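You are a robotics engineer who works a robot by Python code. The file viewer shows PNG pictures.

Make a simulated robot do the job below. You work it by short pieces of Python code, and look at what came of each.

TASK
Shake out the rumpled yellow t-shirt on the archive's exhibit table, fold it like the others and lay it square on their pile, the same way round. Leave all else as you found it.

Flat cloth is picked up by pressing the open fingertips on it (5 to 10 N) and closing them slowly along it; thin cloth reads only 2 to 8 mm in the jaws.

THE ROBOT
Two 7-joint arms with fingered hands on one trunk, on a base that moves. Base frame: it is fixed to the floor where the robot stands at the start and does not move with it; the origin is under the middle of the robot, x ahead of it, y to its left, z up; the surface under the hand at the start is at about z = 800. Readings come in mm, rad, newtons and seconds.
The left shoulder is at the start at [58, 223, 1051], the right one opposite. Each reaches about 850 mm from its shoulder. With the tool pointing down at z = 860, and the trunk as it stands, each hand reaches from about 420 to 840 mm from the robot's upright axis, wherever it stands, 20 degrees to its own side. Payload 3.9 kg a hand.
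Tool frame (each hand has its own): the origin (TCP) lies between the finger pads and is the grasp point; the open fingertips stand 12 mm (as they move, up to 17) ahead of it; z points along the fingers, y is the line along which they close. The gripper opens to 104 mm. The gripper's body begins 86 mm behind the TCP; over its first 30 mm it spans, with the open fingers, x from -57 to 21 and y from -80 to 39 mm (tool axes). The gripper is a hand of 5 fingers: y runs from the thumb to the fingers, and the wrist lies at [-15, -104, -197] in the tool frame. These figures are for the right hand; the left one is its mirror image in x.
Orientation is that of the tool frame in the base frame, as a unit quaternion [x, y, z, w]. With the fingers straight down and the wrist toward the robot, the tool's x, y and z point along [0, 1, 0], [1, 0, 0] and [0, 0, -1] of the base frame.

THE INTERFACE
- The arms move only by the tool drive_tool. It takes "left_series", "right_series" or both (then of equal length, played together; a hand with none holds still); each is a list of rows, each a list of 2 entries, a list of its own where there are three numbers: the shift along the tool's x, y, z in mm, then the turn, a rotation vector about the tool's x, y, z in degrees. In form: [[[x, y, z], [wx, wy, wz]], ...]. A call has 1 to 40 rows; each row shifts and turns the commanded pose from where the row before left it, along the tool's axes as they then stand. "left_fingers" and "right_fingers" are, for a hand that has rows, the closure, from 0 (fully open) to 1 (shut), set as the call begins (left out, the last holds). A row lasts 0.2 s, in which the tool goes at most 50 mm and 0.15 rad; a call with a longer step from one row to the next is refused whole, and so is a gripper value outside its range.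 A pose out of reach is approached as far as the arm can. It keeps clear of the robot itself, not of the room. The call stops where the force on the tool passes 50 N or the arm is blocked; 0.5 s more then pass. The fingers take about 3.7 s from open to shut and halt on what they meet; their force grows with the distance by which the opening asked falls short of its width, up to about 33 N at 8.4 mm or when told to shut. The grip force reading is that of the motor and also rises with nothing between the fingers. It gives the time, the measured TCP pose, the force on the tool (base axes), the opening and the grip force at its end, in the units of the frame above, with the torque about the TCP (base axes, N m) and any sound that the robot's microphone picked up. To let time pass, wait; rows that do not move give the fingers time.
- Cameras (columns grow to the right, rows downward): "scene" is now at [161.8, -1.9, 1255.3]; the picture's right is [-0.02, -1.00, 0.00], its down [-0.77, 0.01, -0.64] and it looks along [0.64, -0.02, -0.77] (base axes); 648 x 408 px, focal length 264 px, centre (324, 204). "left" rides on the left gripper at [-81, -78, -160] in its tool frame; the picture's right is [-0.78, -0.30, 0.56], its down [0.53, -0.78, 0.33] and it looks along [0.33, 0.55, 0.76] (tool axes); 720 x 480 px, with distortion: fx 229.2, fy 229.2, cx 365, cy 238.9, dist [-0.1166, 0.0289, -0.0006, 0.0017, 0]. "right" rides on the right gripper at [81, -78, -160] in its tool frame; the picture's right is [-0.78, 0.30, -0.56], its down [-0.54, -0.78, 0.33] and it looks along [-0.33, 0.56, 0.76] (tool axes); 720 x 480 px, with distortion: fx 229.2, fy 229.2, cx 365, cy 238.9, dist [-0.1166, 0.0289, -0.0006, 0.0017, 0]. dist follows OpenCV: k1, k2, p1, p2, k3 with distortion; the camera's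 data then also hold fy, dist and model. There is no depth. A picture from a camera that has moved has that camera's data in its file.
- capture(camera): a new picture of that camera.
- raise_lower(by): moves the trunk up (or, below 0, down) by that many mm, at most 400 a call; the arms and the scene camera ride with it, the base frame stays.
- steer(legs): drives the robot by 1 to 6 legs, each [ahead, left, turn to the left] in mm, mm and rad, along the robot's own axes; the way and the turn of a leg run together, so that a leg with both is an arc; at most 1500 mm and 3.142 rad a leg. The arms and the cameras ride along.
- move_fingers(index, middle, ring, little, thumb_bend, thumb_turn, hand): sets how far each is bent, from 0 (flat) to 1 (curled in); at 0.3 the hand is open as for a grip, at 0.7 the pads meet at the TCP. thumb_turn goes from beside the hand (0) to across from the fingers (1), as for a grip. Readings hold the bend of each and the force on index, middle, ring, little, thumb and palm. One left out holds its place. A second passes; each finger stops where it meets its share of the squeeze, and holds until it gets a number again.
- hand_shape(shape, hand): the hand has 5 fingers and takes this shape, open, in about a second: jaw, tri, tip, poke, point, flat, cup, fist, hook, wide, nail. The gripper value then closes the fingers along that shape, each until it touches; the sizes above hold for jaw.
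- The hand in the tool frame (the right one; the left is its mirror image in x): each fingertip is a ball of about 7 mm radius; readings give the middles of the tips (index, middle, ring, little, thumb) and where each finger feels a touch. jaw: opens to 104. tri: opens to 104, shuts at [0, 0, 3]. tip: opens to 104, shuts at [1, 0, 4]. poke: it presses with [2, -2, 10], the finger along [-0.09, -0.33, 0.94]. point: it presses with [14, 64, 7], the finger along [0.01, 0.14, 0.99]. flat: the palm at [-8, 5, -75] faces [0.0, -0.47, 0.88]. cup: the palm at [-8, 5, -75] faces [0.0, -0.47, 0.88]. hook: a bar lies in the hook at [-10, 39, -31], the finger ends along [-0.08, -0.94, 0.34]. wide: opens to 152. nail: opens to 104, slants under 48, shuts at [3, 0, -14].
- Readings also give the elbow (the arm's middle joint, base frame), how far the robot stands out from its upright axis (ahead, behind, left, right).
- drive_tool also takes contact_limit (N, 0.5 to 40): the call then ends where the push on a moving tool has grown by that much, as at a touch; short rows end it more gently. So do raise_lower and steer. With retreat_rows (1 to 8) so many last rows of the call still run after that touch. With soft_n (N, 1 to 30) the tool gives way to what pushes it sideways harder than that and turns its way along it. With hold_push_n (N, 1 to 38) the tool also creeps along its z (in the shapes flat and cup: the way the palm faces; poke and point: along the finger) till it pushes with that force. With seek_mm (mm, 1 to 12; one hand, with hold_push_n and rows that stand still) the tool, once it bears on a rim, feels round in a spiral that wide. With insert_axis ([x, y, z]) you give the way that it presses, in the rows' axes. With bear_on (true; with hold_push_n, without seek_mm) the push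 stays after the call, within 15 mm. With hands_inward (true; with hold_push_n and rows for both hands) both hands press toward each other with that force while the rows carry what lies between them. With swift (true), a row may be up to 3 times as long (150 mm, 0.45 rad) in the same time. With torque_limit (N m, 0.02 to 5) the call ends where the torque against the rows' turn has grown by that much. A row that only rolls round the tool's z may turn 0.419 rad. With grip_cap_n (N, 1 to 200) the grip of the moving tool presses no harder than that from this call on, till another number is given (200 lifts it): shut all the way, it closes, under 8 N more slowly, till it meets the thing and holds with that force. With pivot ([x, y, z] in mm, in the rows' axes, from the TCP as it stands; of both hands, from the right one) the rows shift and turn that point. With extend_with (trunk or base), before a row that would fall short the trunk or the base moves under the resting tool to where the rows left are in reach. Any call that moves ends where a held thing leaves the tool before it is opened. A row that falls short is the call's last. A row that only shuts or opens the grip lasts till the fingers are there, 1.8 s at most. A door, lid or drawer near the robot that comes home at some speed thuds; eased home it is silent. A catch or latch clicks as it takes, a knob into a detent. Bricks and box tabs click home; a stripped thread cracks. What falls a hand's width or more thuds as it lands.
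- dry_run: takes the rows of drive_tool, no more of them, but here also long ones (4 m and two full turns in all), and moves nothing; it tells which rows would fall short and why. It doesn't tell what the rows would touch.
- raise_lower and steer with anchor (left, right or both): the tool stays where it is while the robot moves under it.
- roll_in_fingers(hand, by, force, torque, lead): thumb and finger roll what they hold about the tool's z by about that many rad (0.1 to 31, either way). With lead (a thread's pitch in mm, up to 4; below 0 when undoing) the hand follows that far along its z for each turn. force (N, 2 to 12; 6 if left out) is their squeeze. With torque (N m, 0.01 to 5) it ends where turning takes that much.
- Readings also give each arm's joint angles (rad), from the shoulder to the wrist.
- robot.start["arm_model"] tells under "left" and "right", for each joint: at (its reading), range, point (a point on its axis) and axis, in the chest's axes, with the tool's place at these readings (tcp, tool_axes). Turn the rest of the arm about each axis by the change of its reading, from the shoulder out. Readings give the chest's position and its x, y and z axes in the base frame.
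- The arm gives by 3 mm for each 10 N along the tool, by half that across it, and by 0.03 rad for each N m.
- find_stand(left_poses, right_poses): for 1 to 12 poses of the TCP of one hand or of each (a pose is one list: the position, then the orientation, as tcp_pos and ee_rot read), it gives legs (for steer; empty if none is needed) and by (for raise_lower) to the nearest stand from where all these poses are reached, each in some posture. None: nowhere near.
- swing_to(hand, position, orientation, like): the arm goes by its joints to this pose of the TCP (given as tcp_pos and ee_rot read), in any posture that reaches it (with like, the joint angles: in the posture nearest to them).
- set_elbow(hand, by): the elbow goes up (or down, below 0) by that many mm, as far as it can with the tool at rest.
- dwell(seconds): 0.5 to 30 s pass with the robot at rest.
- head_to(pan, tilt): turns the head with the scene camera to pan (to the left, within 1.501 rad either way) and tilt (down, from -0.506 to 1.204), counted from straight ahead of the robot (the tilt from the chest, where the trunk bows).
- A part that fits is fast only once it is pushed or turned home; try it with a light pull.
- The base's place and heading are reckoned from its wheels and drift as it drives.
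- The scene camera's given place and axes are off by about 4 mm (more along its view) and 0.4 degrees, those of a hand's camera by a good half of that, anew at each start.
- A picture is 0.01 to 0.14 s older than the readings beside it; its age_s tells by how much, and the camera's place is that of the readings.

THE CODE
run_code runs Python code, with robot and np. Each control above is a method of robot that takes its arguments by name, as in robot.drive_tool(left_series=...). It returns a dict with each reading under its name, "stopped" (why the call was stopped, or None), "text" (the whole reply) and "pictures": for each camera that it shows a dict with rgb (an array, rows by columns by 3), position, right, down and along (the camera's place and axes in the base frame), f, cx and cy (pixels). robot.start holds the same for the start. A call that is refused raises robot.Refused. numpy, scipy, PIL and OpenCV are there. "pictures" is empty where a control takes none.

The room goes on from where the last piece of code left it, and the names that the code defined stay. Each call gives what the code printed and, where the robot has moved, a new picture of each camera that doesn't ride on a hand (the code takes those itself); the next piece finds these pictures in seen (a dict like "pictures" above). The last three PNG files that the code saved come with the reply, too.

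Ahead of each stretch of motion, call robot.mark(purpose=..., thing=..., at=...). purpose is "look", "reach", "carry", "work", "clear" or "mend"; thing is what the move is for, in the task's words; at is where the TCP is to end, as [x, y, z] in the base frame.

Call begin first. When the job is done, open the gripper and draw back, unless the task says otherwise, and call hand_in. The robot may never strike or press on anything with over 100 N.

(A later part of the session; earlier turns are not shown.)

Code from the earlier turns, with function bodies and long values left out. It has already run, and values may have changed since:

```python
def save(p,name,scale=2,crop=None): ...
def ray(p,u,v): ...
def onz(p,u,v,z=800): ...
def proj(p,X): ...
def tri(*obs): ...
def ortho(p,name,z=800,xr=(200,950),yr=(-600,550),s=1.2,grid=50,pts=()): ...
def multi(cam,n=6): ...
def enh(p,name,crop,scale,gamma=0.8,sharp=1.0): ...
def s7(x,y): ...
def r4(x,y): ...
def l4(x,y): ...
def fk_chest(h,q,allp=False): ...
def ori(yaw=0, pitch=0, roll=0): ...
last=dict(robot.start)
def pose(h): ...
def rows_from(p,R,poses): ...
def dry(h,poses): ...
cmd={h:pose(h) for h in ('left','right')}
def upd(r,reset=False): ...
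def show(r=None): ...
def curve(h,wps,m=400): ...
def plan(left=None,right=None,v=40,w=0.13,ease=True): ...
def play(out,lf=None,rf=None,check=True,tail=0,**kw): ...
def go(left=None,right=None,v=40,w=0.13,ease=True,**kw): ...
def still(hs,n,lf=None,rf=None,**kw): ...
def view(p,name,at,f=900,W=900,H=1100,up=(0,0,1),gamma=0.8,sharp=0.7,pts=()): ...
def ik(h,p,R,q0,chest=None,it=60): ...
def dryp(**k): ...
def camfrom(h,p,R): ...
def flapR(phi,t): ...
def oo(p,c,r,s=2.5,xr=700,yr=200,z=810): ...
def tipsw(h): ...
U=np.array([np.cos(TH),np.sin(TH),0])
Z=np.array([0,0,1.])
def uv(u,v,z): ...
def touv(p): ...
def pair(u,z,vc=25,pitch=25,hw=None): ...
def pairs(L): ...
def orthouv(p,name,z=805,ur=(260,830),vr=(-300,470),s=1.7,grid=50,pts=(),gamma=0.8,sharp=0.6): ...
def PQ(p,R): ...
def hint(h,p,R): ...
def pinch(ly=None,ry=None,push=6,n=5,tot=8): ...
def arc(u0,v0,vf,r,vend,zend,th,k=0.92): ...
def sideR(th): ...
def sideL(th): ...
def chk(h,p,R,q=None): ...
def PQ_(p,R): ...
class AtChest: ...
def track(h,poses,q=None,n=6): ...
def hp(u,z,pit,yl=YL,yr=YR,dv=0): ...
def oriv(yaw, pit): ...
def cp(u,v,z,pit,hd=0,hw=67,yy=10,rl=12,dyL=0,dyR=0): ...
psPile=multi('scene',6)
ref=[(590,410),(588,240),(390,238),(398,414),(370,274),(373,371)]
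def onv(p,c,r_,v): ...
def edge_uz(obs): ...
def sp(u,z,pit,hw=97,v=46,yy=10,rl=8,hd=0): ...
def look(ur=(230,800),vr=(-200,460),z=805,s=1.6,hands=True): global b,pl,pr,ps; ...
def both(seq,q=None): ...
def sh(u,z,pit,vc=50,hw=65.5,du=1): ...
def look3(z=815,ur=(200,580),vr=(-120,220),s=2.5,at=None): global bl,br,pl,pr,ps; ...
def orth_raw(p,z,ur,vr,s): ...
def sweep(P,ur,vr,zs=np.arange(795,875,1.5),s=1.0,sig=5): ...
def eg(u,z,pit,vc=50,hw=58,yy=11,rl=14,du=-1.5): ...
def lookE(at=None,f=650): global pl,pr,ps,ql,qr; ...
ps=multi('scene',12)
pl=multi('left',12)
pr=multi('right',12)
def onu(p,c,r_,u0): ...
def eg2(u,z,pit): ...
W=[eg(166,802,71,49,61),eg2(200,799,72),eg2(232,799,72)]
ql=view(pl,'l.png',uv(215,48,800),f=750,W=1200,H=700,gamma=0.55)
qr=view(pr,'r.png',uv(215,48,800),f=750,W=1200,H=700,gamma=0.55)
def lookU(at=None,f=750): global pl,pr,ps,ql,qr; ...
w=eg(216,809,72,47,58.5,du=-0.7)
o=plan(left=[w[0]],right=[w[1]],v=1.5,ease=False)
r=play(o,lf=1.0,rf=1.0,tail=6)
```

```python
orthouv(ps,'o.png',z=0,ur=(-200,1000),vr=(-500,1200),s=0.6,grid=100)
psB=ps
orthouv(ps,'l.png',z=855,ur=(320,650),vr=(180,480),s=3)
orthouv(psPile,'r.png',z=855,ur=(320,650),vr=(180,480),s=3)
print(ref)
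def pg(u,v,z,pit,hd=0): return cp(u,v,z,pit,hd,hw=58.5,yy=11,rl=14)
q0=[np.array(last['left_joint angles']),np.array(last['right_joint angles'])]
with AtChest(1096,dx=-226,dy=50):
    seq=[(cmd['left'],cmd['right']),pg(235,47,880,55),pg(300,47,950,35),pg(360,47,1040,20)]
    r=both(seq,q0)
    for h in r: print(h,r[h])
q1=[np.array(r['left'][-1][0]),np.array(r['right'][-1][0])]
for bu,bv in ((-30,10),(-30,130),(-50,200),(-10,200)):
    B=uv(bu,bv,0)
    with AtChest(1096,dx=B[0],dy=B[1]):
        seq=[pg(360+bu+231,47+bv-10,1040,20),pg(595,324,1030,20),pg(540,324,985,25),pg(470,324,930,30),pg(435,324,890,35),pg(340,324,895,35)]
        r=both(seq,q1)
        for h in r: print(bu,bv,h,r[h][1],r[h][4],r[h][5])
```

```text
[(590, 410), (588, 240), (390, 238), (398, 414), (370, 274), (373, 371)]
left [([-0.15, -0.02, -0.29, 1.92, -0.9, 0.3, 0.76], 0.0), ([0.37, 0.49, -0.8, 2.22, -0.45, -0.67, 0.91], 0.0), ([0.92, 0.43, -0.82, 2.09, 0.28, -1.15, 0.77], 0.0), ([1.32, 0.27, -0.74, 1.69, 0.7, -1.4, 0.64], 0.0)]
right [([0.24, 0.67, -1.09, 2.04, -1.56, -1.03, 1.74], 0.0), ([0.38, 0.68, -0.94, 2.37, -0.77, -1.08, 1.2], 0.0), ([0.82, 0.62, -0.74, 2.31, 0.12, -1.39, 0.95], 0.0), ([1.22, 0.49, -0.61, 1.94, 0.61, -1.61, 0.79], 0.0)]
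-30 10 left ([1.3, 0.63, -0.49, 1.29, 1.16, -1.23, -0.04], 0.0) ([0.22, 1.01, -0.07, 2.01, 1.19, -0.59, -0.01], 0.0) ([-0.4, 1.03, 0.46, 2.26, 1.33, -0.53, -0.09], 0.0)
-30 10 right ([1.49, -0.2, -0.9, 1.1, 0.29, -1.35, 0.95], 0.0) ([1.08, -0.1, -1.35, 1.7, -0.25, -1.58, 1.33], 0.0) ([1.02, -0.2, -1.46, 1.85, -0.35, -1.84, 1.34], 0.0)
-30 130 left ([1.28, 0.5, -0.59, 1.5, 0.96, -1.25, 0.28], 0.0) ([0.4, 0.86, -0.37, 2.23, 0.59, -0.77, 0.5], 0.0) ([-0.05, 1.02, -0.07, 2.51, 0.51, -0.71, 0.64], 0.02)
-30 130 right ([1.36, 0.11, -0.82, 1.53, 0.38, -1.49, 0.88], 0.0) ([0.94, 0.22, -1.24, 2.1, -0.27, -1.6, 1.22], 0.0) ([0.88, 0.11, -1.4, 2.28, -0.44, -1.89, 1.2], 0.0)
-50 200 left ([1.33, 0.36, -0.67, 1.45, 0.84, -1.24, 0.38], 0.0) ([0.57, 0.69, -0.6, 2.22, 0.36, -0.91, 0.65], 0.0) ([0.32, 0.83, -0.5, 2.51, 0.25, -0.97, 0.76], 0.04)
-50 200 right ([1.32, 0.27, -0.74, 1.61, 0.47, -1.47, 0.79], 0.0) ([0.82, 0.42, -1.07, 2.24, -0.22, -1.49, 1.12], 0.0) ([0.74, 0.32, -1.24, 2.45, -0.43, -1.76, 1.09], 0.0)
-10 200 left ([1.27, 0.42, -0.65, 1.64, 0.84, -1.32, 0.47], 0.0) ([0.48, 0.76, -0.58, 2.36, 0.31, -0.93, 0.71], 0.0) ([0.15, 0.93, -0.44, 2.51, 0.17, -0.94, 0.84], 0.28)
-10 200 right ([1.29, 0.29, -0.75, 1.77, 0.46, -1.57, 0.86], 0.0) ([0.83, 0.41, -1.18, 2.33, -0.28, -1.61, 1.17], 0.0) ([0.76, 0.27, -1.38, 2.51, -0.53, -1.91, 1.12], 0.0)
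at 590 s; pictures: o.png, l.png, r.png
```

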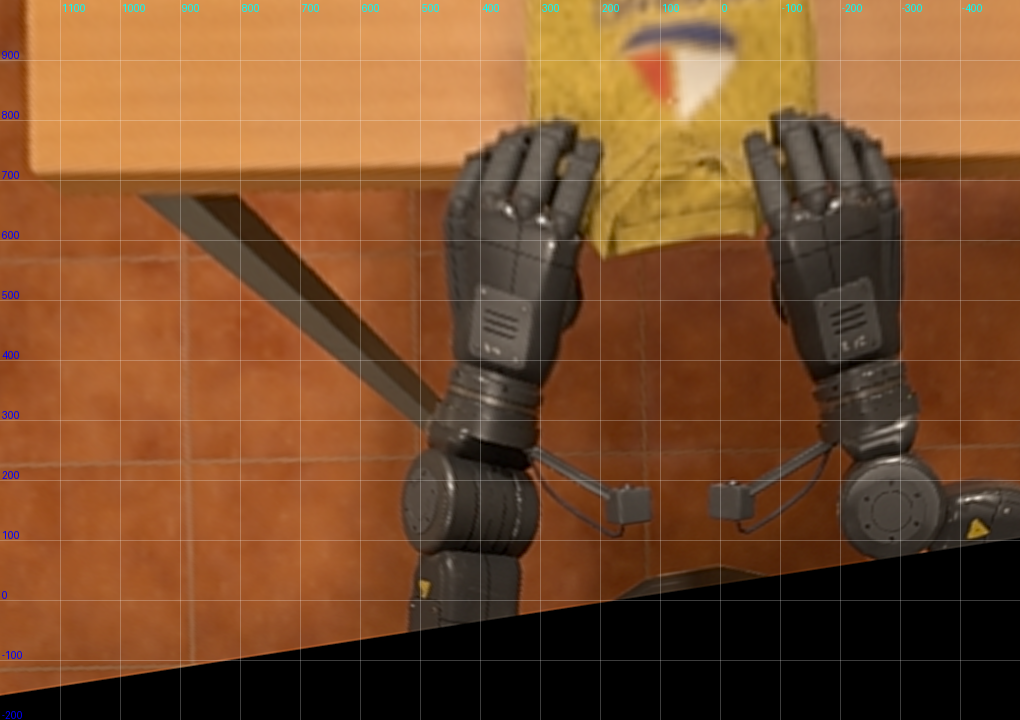

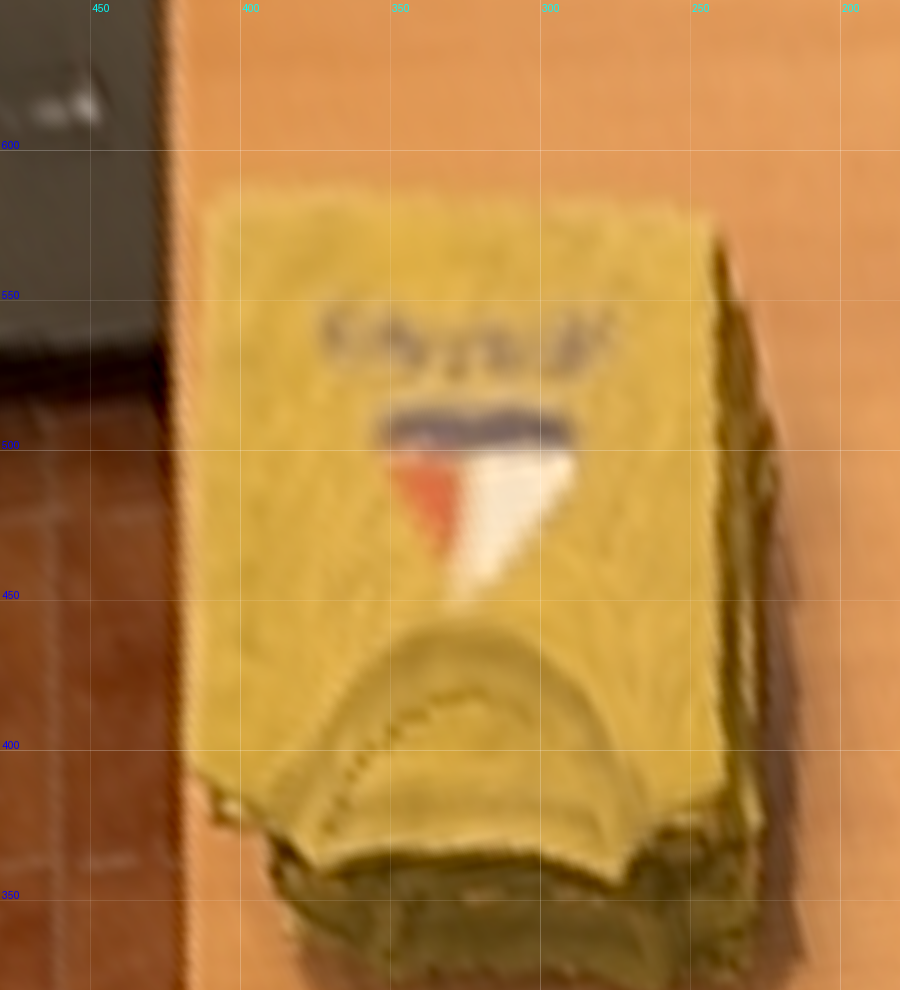

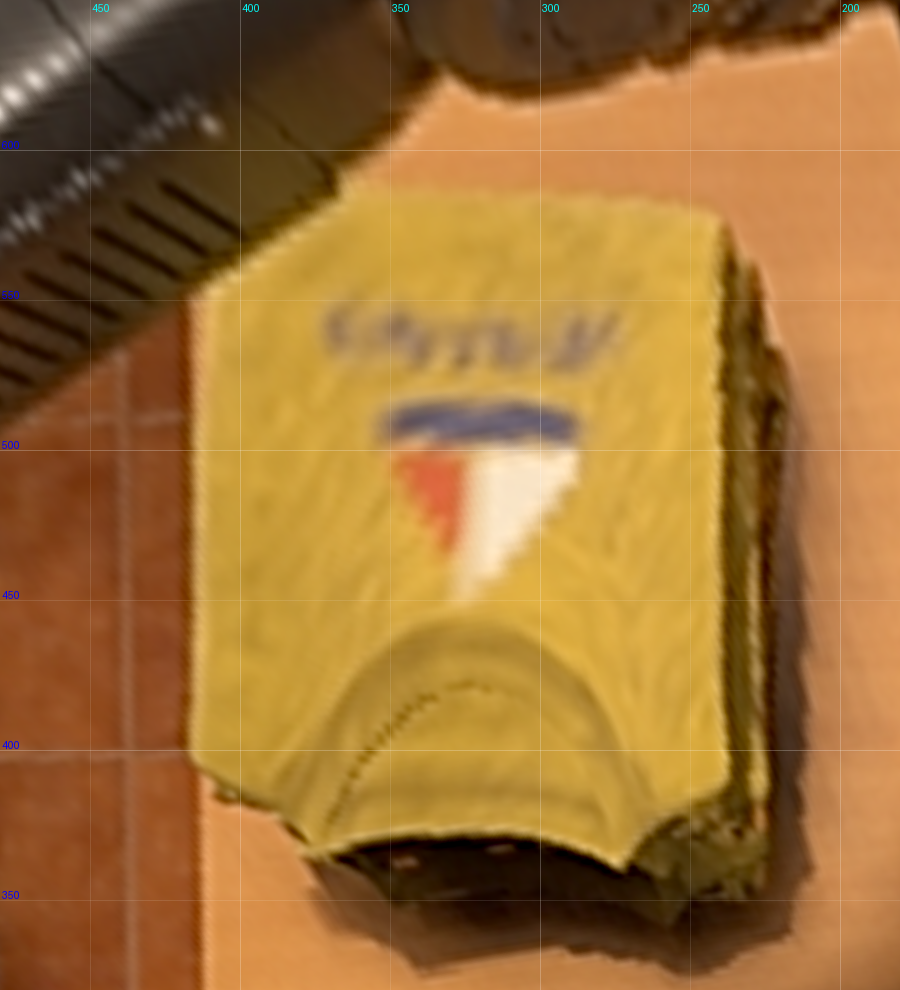

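```python
W=[pg(218,47,858,62),pg(250,47,930,45),pg(305,47,995,28),pg(345,47,1055,15)]
print(dryp(left=[w[0] for w in W],right=[w[1] for w in W],v=22,w=0.09))
robot.mark(purpose='carry',thing='folded yellow t-shirt',at=uv(435,382,890).tolist())
go(left=[w[0] for w in W],right=[w[1] for w in W],v=22,w=0.09)
ps=multi('scene',6); pl=multi('left',6); pr=multi('right',6)
view(ps,'o.png',uv(345,47,980),f=1300,W=900,H=900)
ql=view(pl,'l.png',uv(350,47,990),f=600,W=900,H=900,gamma=0.65); qr=view(pr,'r.png',uv(350,47,990),f=600,W=900,H=900,gamma=0.65)
for h in ('left','right'): print(h,touv(pose(h)[0]),[touv(t).round(0).tolist() for t in tipsw(h)])
```

```text
(13, ['every row is in reach', ('left', [1.37, 0.24, -0.71, 1.66, 0.78, -1.51, 0.65], np.float64(0.0)), ('right', [1.24, 0.41, -0.53, 1.92, 0.64, -1.76, 0.76], np.float64(0.0))])
left [ 354.6   43.9 1056.5] err [-3.48 -0.09  1.5 ] F [-0.1  0.1 -0.5] w 0.0 g 15.0 [0.1, 0.0, 0.1, 0.1, 0.0, 0.0] q [1.332, 0.201, -0.639, 1.695, 0.723, -1.583, 0.616]
right [ 335.3  -71.3 1055.4] err [-2.46 -0.07  0.4 ] F [ 0.   0.6 -0.4] w 7.9 g 14.9 [0.0, 0.0, 0.0, 0.1, 0.1, 0.1] q [1.251, 0.433, -0.534, 1.948, 0.658, -1.77, 0.789]
t 594.1 chest [-217.5, 49.1, 1095.7]
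left [ 341.59  104.81 1056.5 ] [[350.0, 96.0, 1055.0], [353.0, 113.0, 1050.0], [349.0, 131.0, 1051.0], [351.0, 147.0, 1060.0], [331.0, 105.0, 1051.0]]
right [ 342.59  -11.99 1055.4 ] [[354.0, -2.0, 1056.0], [357.0, -19.0, 1052.0], [356.0, -38.0, 1051.0], [359.0, -54.0, 1061.0], [334.0, -13.0, 1052.0]]
at 595 s; pictures: scene, o.png, l.png, r.png
```

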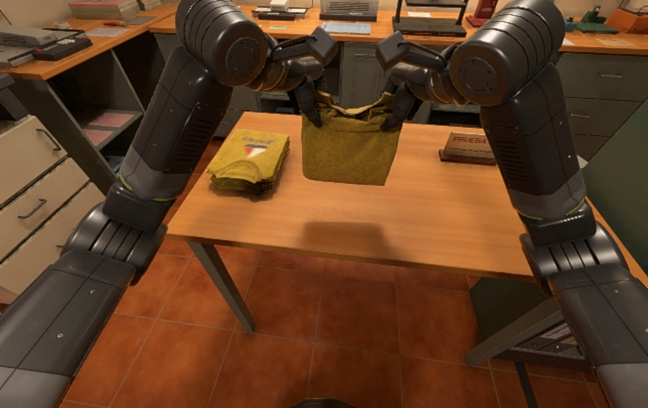

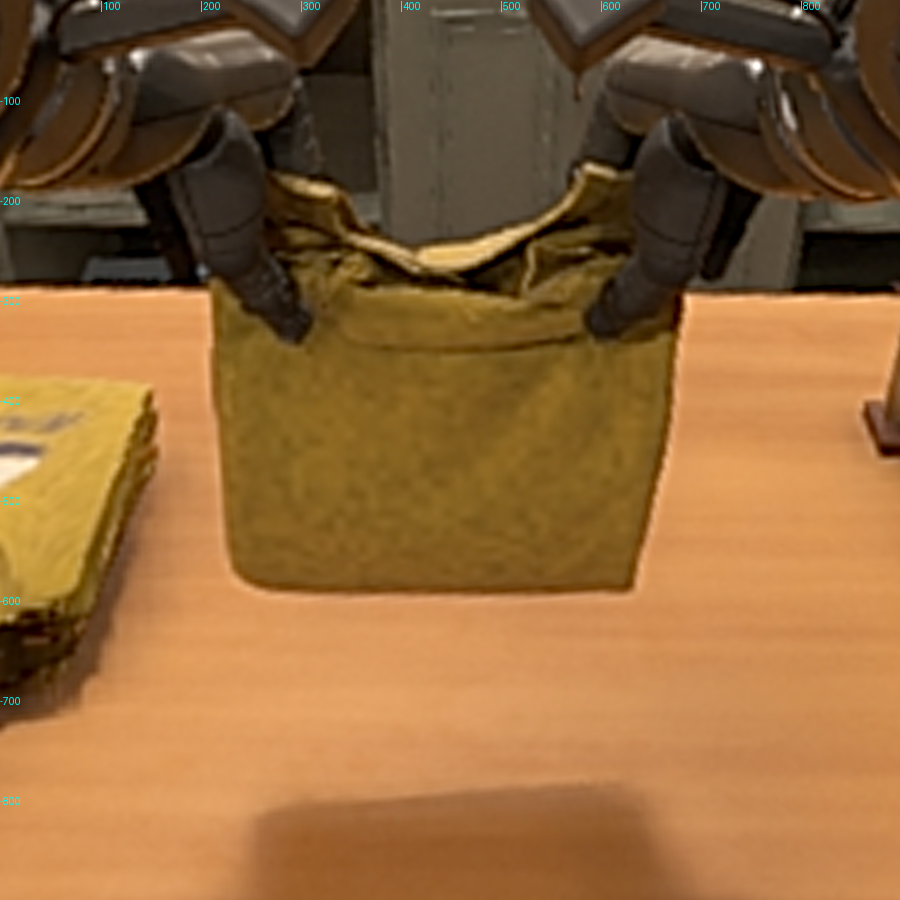

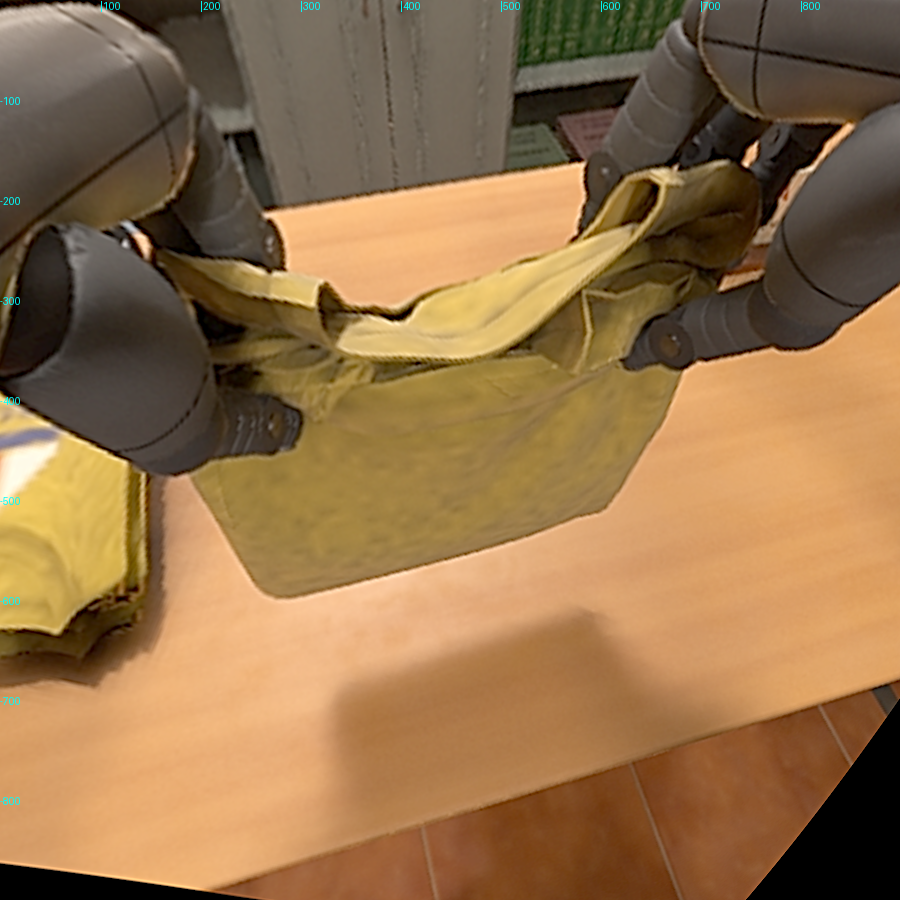

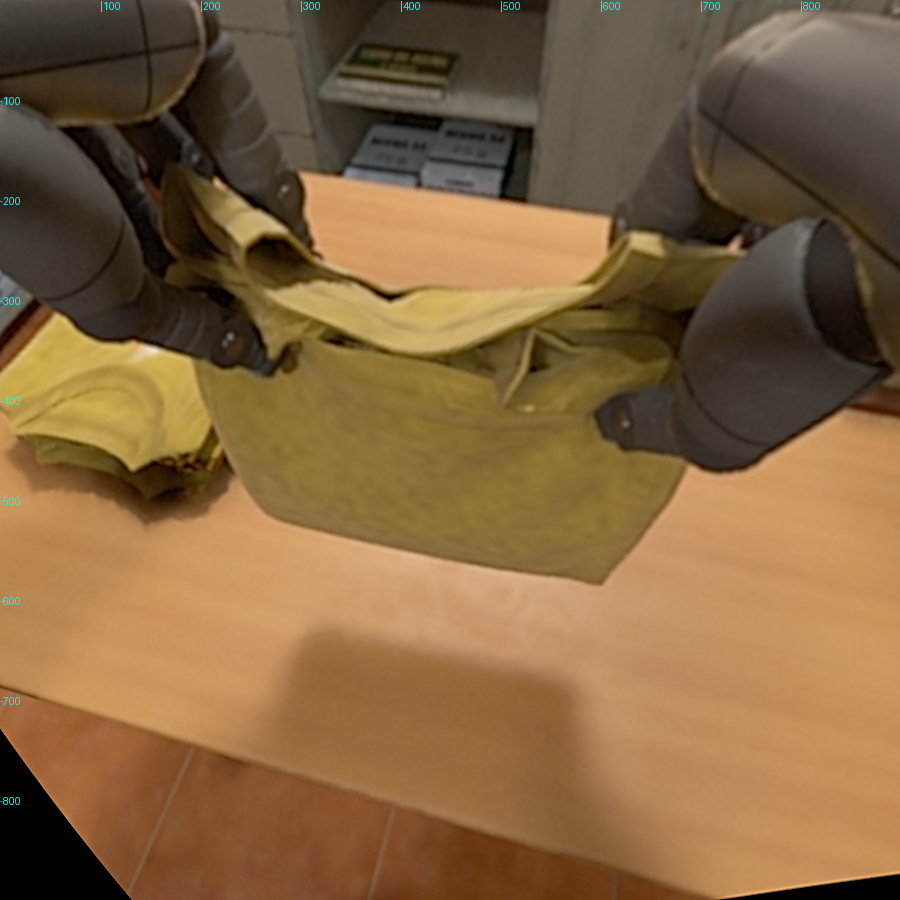

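```python
qs=view(ps,None,uv(345,47,980),f=1300,W=900,H=900)
for n,a,b_,c in [('R',(606,510),(603,582),(633,587)),('L',(266,596),(270,518),(240,585))]:
    X,e=tri((ql,*a),(qr,*b_),(qs,*c)); print(n,touv(X).round(1),e)
r=robot.steer(legs=[[167,133,0]]); upd(r,True); show(r); print(last['robot x, y, heading'])
ps=multi('scene',6); pl=multi('left',6); pr=multi('right',6)
orthouv(pl,'l.png',z=855,ur=(320,650),vr=(180,480),s=3,pts=ref)
orthouv(pr,'r.png',z=855,ur=(320,650),vr=(180,480),s=3,pts=ref)
orthouv(ps,'o.png',z=855,ur=(320,650),vr=(180,480),s=3,pts=ref)
for h in ('left','right'): print(h,touv(pose(h)[0]))
```

```text
R [342.7 -36.3 909.6] [2.5, 1.9, 1.9]
L [334.  142.5 911.8] [3.1, 2.1, 2.4]
left [ 523.9  177.6 1056.7] err [0. 0. 0.] F [-0.3  0.  -0.5] w 0.0 g 14.7 [0.0, 0.0, 0.0, 0.0, 0.0, 0.0] q [1.332, 0.201, -0.639, 1.695, 0.723, -1.585, 0.616]
right [ 504.9   62.2 1056.2] err [0. 0. 0.] F [-0.2  0.6 -0.2] w 7.9 g 14.8 [0.0, 0.1, 0.0, 0.0, 0.1, 0.0] q [1.251, 0.433, -0.532, 1.948, 0.658, -1.772, 0.789]
t 597.8 chest [-48.0, 182.3, 1095.8]
[-55.6, 185.1, 0.004]
left [ 485.1   265.88 1056.7 ]
right [ 486.43  148.93 1056.2 ]
at 598 s; pictures: scene, l.png, r.png, o.png
```

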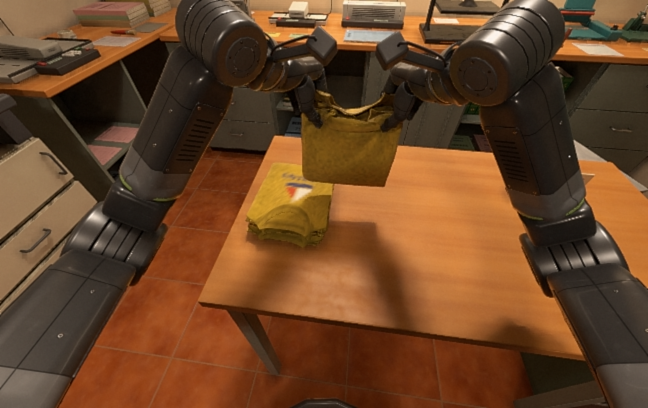

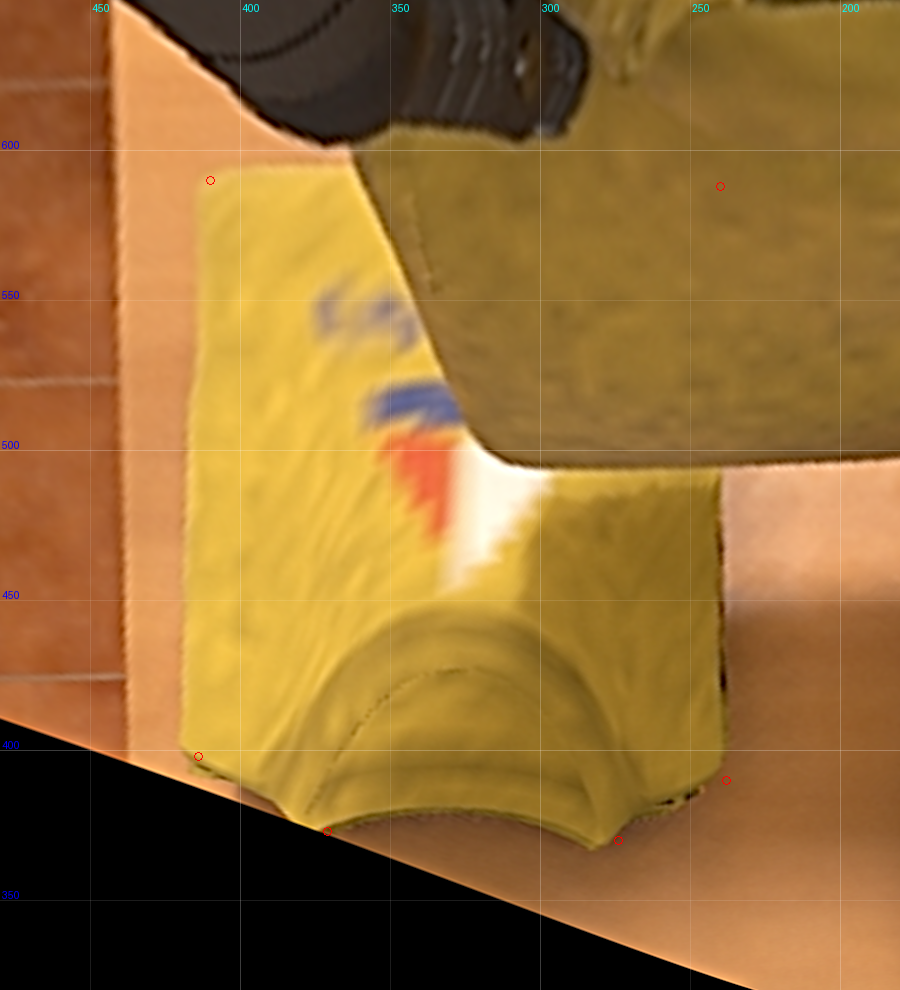

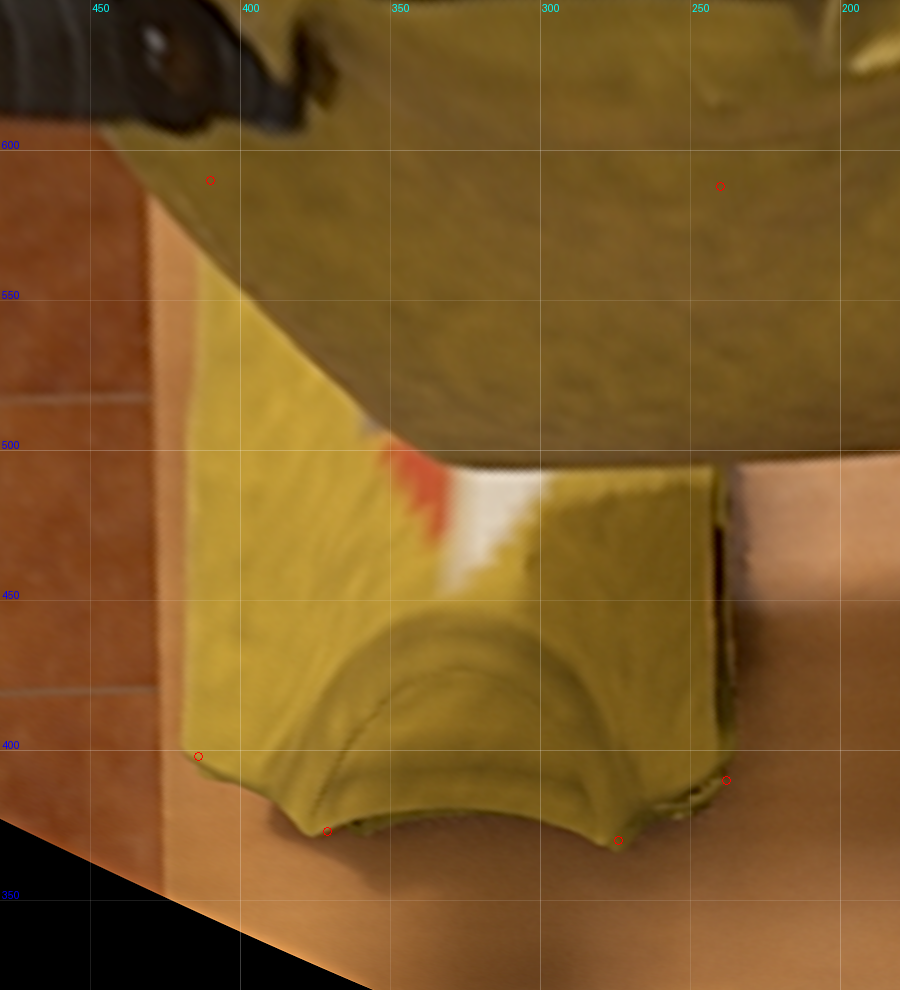

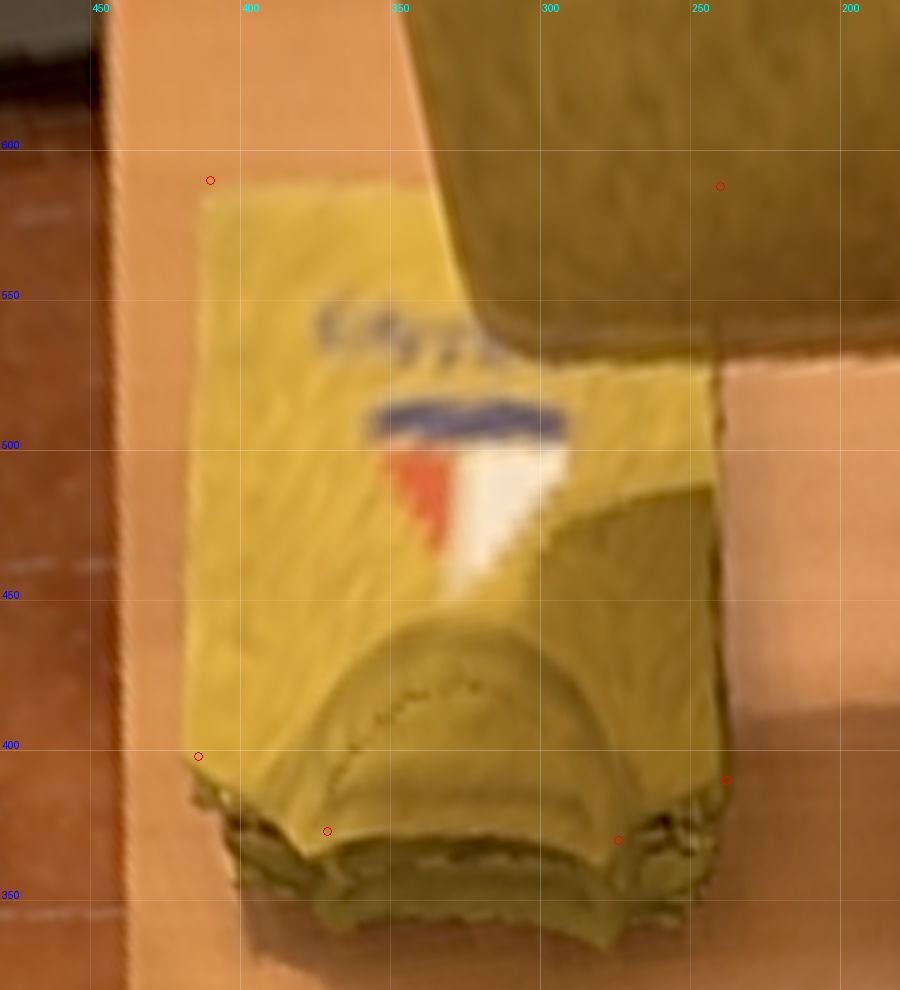

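```python
ref2=[(594,413),(592,241),(395,238),(400,419),(367,278),(371,376)]
psC,plC,prC=ps,pl,pr
W=[pg(550,285,1050,15,-2),pg(598,321,1022,15,-3)]
W2=[pg(585,322,1003,18,-3),pg(540,324,990,25,-2),pg(490,327,955,35,-1),pg(462,329,915,42,0),pg(444,329,884,45,0)]
print(dryp(left=[w[0] for w in W+W2],right=[w[1] for w in W+W2],v=20,w=0.09))
go(left=[w[0] for w in W],right=[w[1] for w in W],v=18,w=0.09)
def lookP(z=855,ur=(320,650),vr=(180,480)):
    global ps,pl,pr
    ps=multi('scene',6); pl=multi('left',6); pr=multi('right',6)
    orthouv(pl,'l.png',z=z,ur=ur,vr=vr,s=3,pts=ref2)
    orthouv(pr,'r.png',z=z,ur=ur,vr=vr,s=3,pts=ref2)
    orthouv(ps,'o.png',z=z,ur=ur,vr=vr,s=3,pts=ref2)
    for h in ('left','right'): print(h,touv(pose(h)[0]),[touv(t).round(0).tolist() for t in tipsw(h)])
    print('cams',touv(np.array(pl['position'])),touv(np.array(pr['position'])),touv(np.array(ps['position'])))
lookP(ur=(380,710))
```

```text
(21, ['every row is in reach', ('left', [0.43, 0.55, -0.4, 2.05, 0.44, -0.64, 0.29], np.float64(0.0)), ('right', [0.82, 0.35, -1.12, 2.03, -0.44, -1.29, 1.16], np.float64(0.0))])
left [ 657.8  269.9 1021.7] err [-0.02  0.62 -0.3 ] F [-0.1 -0.5 -0.4] w 0.0 g 15.0 [0.0, 0.0, 0.0, 0.0, 0.1, 0.0] q [1.4, 0.237, -0.545, 1.112, 0.885, -1.274, 0.103]
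right [ 631.9  156.6 1021.9] err [ 0.4   1.32 -0.1 ] F [-0.1  0.4 -0.3] w 7.3 g 14.7 [0.0, 0.1, 0.0, 0.0, 0.0, 0.0] q [1.377, 0.133, -0.709, 1.344, 0.435, -1.452, 0.756]
t 601.6 chest [-46.9, 183.4, 1095.7]
left [ 600.94  380.03 1021.7 ] [[608.0, 372.0, 1020.0], [611.0, 387.0, 1017.0], [610.0, 406.0, 1016.0], [612.0, 421.0, 1025.0], [590.0, 381.0, 1017.0]]
right [ 595.11  263.95 1021.9 ] [[607.0, 274.0, 1022.0], [609.0, 256.0, 1019.0], [606.0, 238.0, 1018.0], [608.0, 222.0, 1027.0], [587.0, 263.0, 1018.0]]
cams [ 475.17  360.79 1167.9 ] [ 469.48  292.87 1167.4 ] [  51.35  193.66 1301.4 ]
at 602 s; pictures: scene, l.png, r.png, o.png
```

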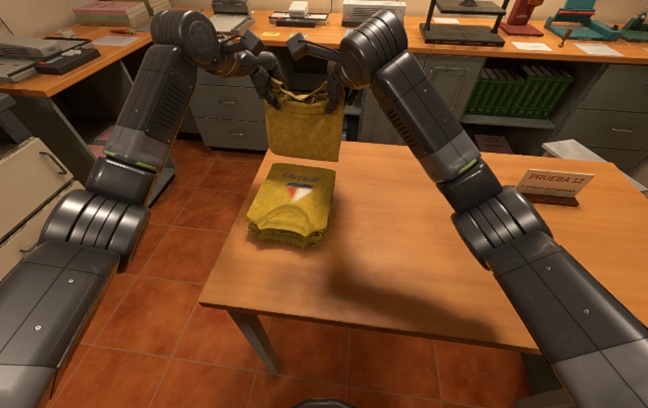

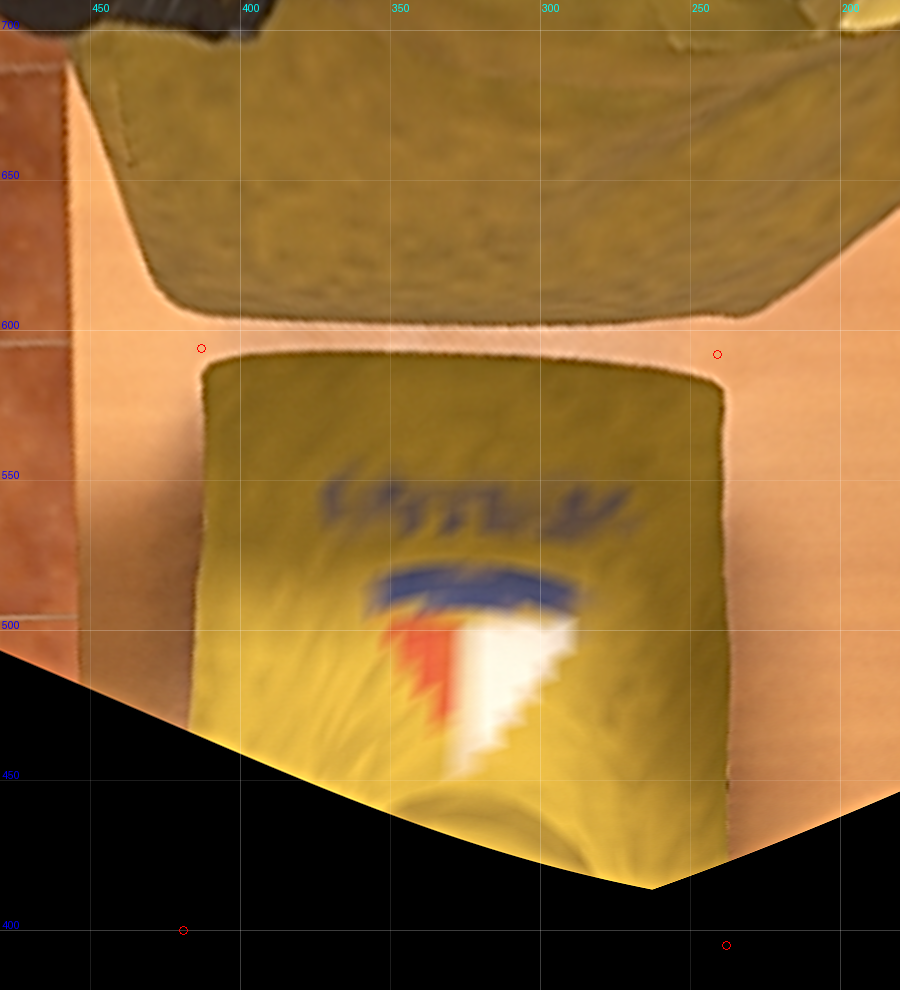

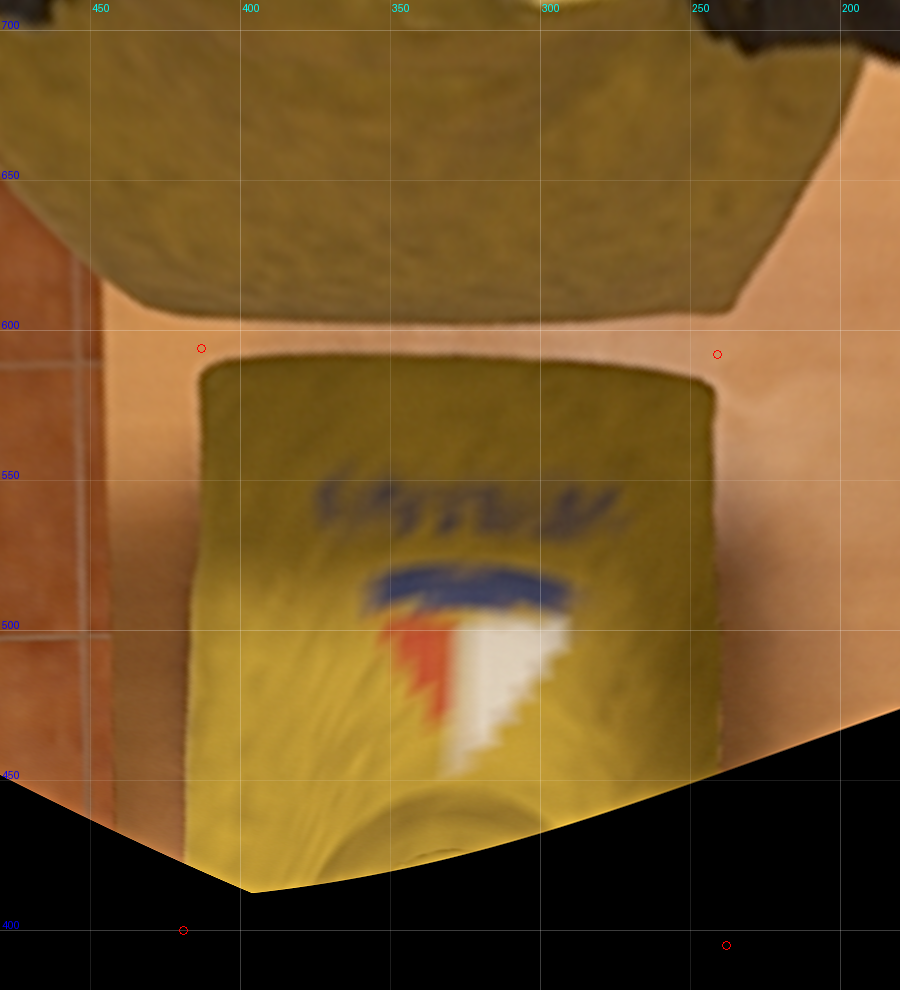

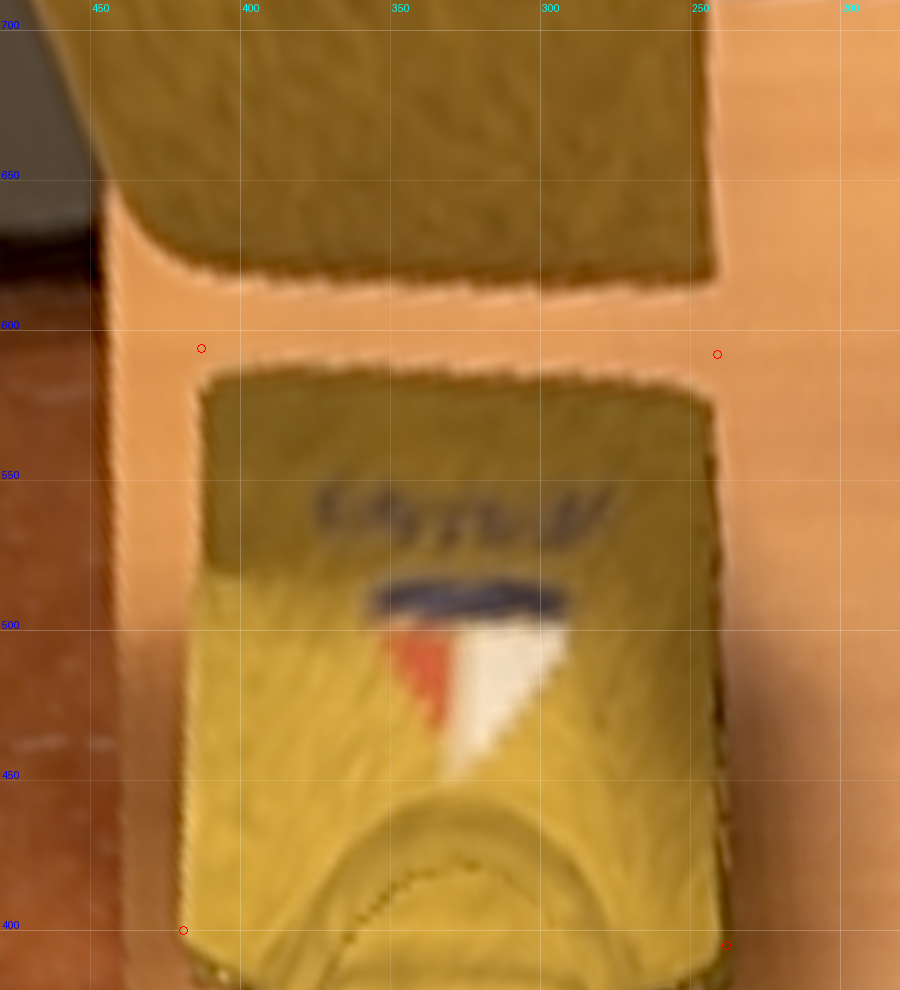

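```python
W2=[pg(590,318.5,1003,17,-4),pg(545,321,992,25,-3),pg(495,324,958,35,-2),pg(468,326,922,41,-1)]
print(dryp(left=[w[0] for w in W2],right=[w[1] for w in W2],v=14,w=0.07))
go(left=[w[0] for w in W2],right=[w[1] for w in W2],v=14,w=0.07)
lookP(z=875,ur=(340,670))
```

```text
(13, ['every row is in reach', ('left', [0.62, 0.52, -0.41, 2.0, 0.56, -0.82, 0.28], np.float64(0.0)), ('right', [0.92, 0.32, -1.03, 2.02, -0.24, -1.36, 1.07], np.float64(0.0))])
left [528.1 297.4 921.6] err [-0.56  0.19 -0.4 ] F [ 0.  -0.2 -0.3] w 0.0 g 15.4 [0.0, 0.1, 0.0, 0.0, 0.0, 0.1] q [0.611, 0.518, -0.405, 2.0, 0.562, -0.831, 0.267]
right [506.1 182.4 921.5] err [-0.24  0.05 -0.5 ] F [-0.1  0.5 -0.2] w 7.0 g 14.7 [0.0, 0.0, 0.0, 0.1, 0.1, 0.0] q [0.929, 0.326, -1.038, 2.021, -0.236, -1.368, 1.08]
t 605.7 chest [-48.8, 183.7, 1096.3]
left [468.43 384.59 921.6 ] [[476.0, 376.0, 923.0], [481.0, 392.0, 921.0], [478.0, 411.0, 920.0], [476.0, 426.0, 929.0], [462.0, 384.0, 913.0]]
right [466.74 267.51 921.5 ] [[477.0, 278.0, 926.0], [481.0, 260.0, 925.0], [479.0, 242.0, 924.0], [477.0, 226.0, 933.0], [462.0, 267.0, 916.0]]
cams [291.7  362.97 999.  ] [288.74 293.4  997.  ] [  48.72  193.6  1302.3 ]
at 606 s; pictures: scene, l.png, r.png, o.png
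```

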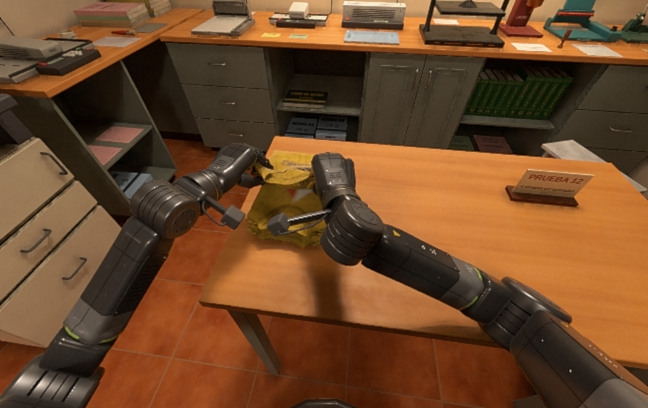

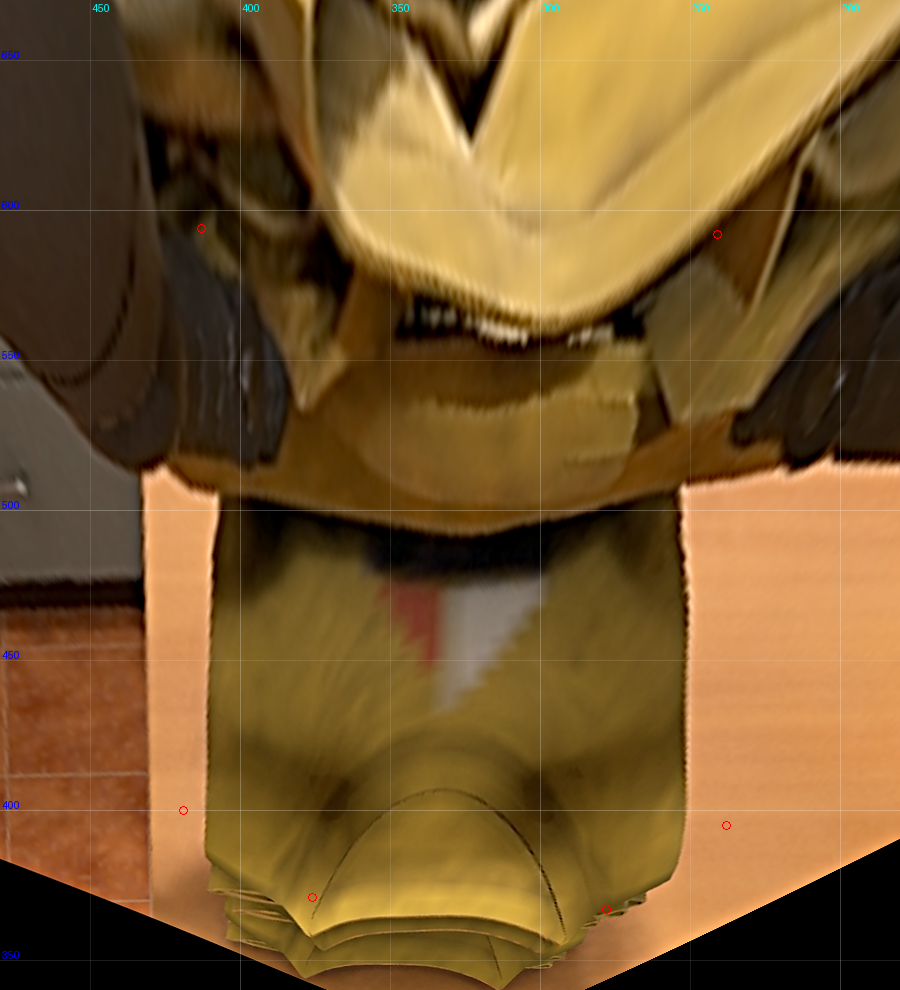

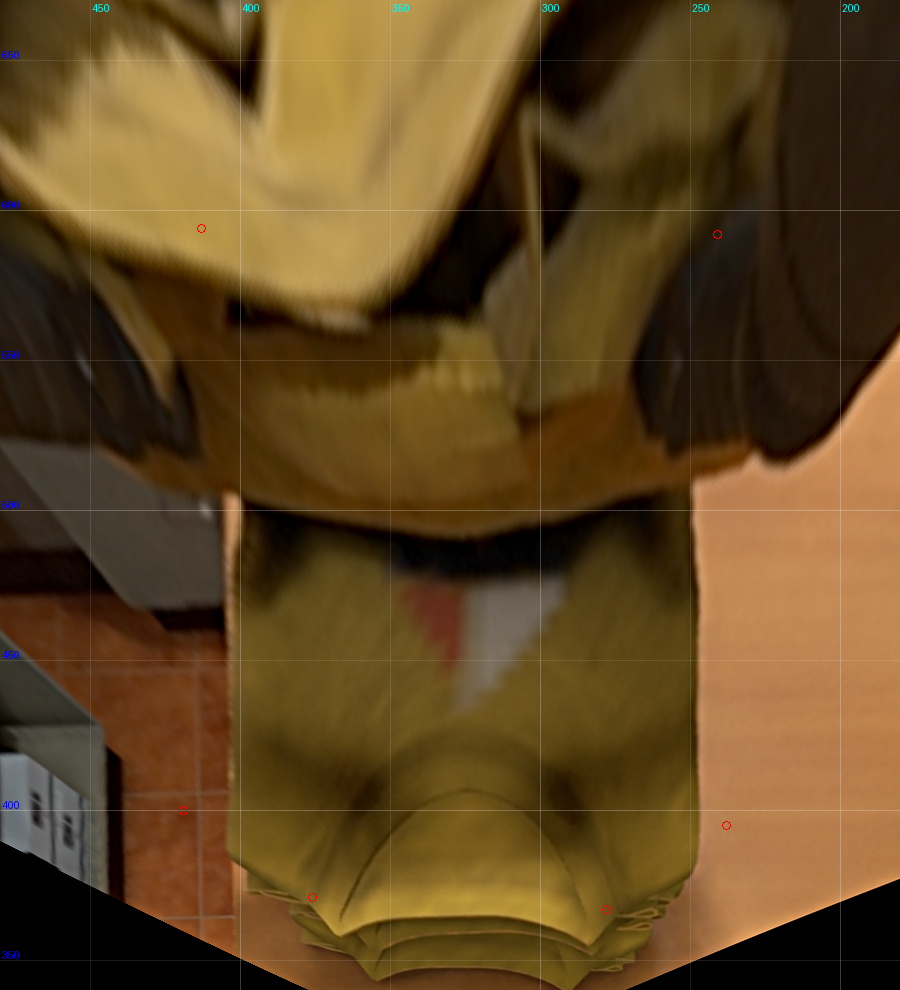

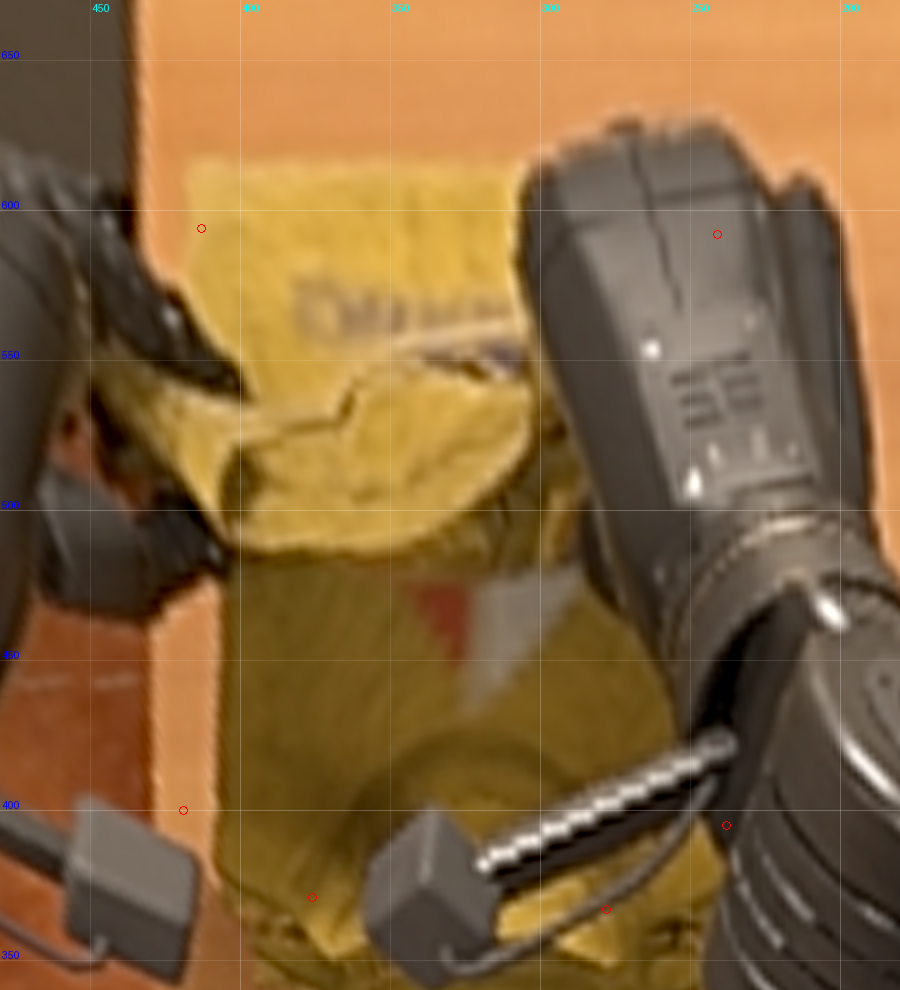

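```python
W2=[pg(455,327,900,44,-0.5),pg(443,327.5,885,45,0)]
print(dryp(left=[w[0] for w in W2],right=[w[1] for w in W2],v=8,w=0.07))
go(left=[w[0] for w in W2],right=[w[1] for w in W2],v=8,w=0.07)
lookP(z=875,ur=(340,670))
ql=view(pl,'l.png',uv(440,328,870),f=650,W=1100,H=700,gamma=0.6); qr=view(pr,'r.png',uv(440,328,870),f=650,W=1100,H=700,gamma=0.6)
```

```text
(7, ['every row is in reach', ('left', [0.42, 0.52, -0.37, 2.05, 0.45, -0.66, 0.25], np.float64(0.0)), ('right', [0.82, 0.36, -1.12, 2.04, -0.43, -1.29, 1.17], np.float64(0.0))])
STOPPED stopped in row 7 (right hand): the arm was blocked (forearm on something outside); the commanded pose is now the measured one
left [509.5 303.1 892. ] err [0. 0. 0.] F [-0.3 -0.4 -0.3] w 0.0 g 14.7 [0.0, 0.1, 0.0, 0.0, 0.0, 0.1] q [0.45, 0.52, -0.377, 2.044, 0.469, -0.688, 0.253]
right [492.6 187.1 901.7] err [0. 0. 0.] F [ 0.   0.5 -0.2] w 6.3 g 14.4 [0.1, 0.0, 0.0, 0.1, 0.0, 0.1] q [0.899, 0.367, -1.148, 2.037, -0.384, -1.332, 1.187]
t 608.4 chest [-49.0, 183.7, 1096.7]
left [449.13 386.97 892.  ] [[457.0, 378.0, 894.0], [461.0, 394.0, 892.0], [459.0, 413.0, 891.0], [455.0, 429.0, 900.0], [443.0, 387.0, 883.0]]
right [452.63 269.8  901.7 ] [[462.0, 281.0, 907.0], [467.0, 263.0, 906.0], [465.0, 244.0, 905.0], [462.0, 228.0, 914.0], [448.0, 271.0, 894.0]]
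cams [268.02 361.94 957.5 ] [269.06 293.28 963.6 ] [  48.29  193.73 1302.8 ]
at 608 s; hardest press of base, trunk or arm so far: 51 N; pictures: scene, o.png, l.png, r.png
```

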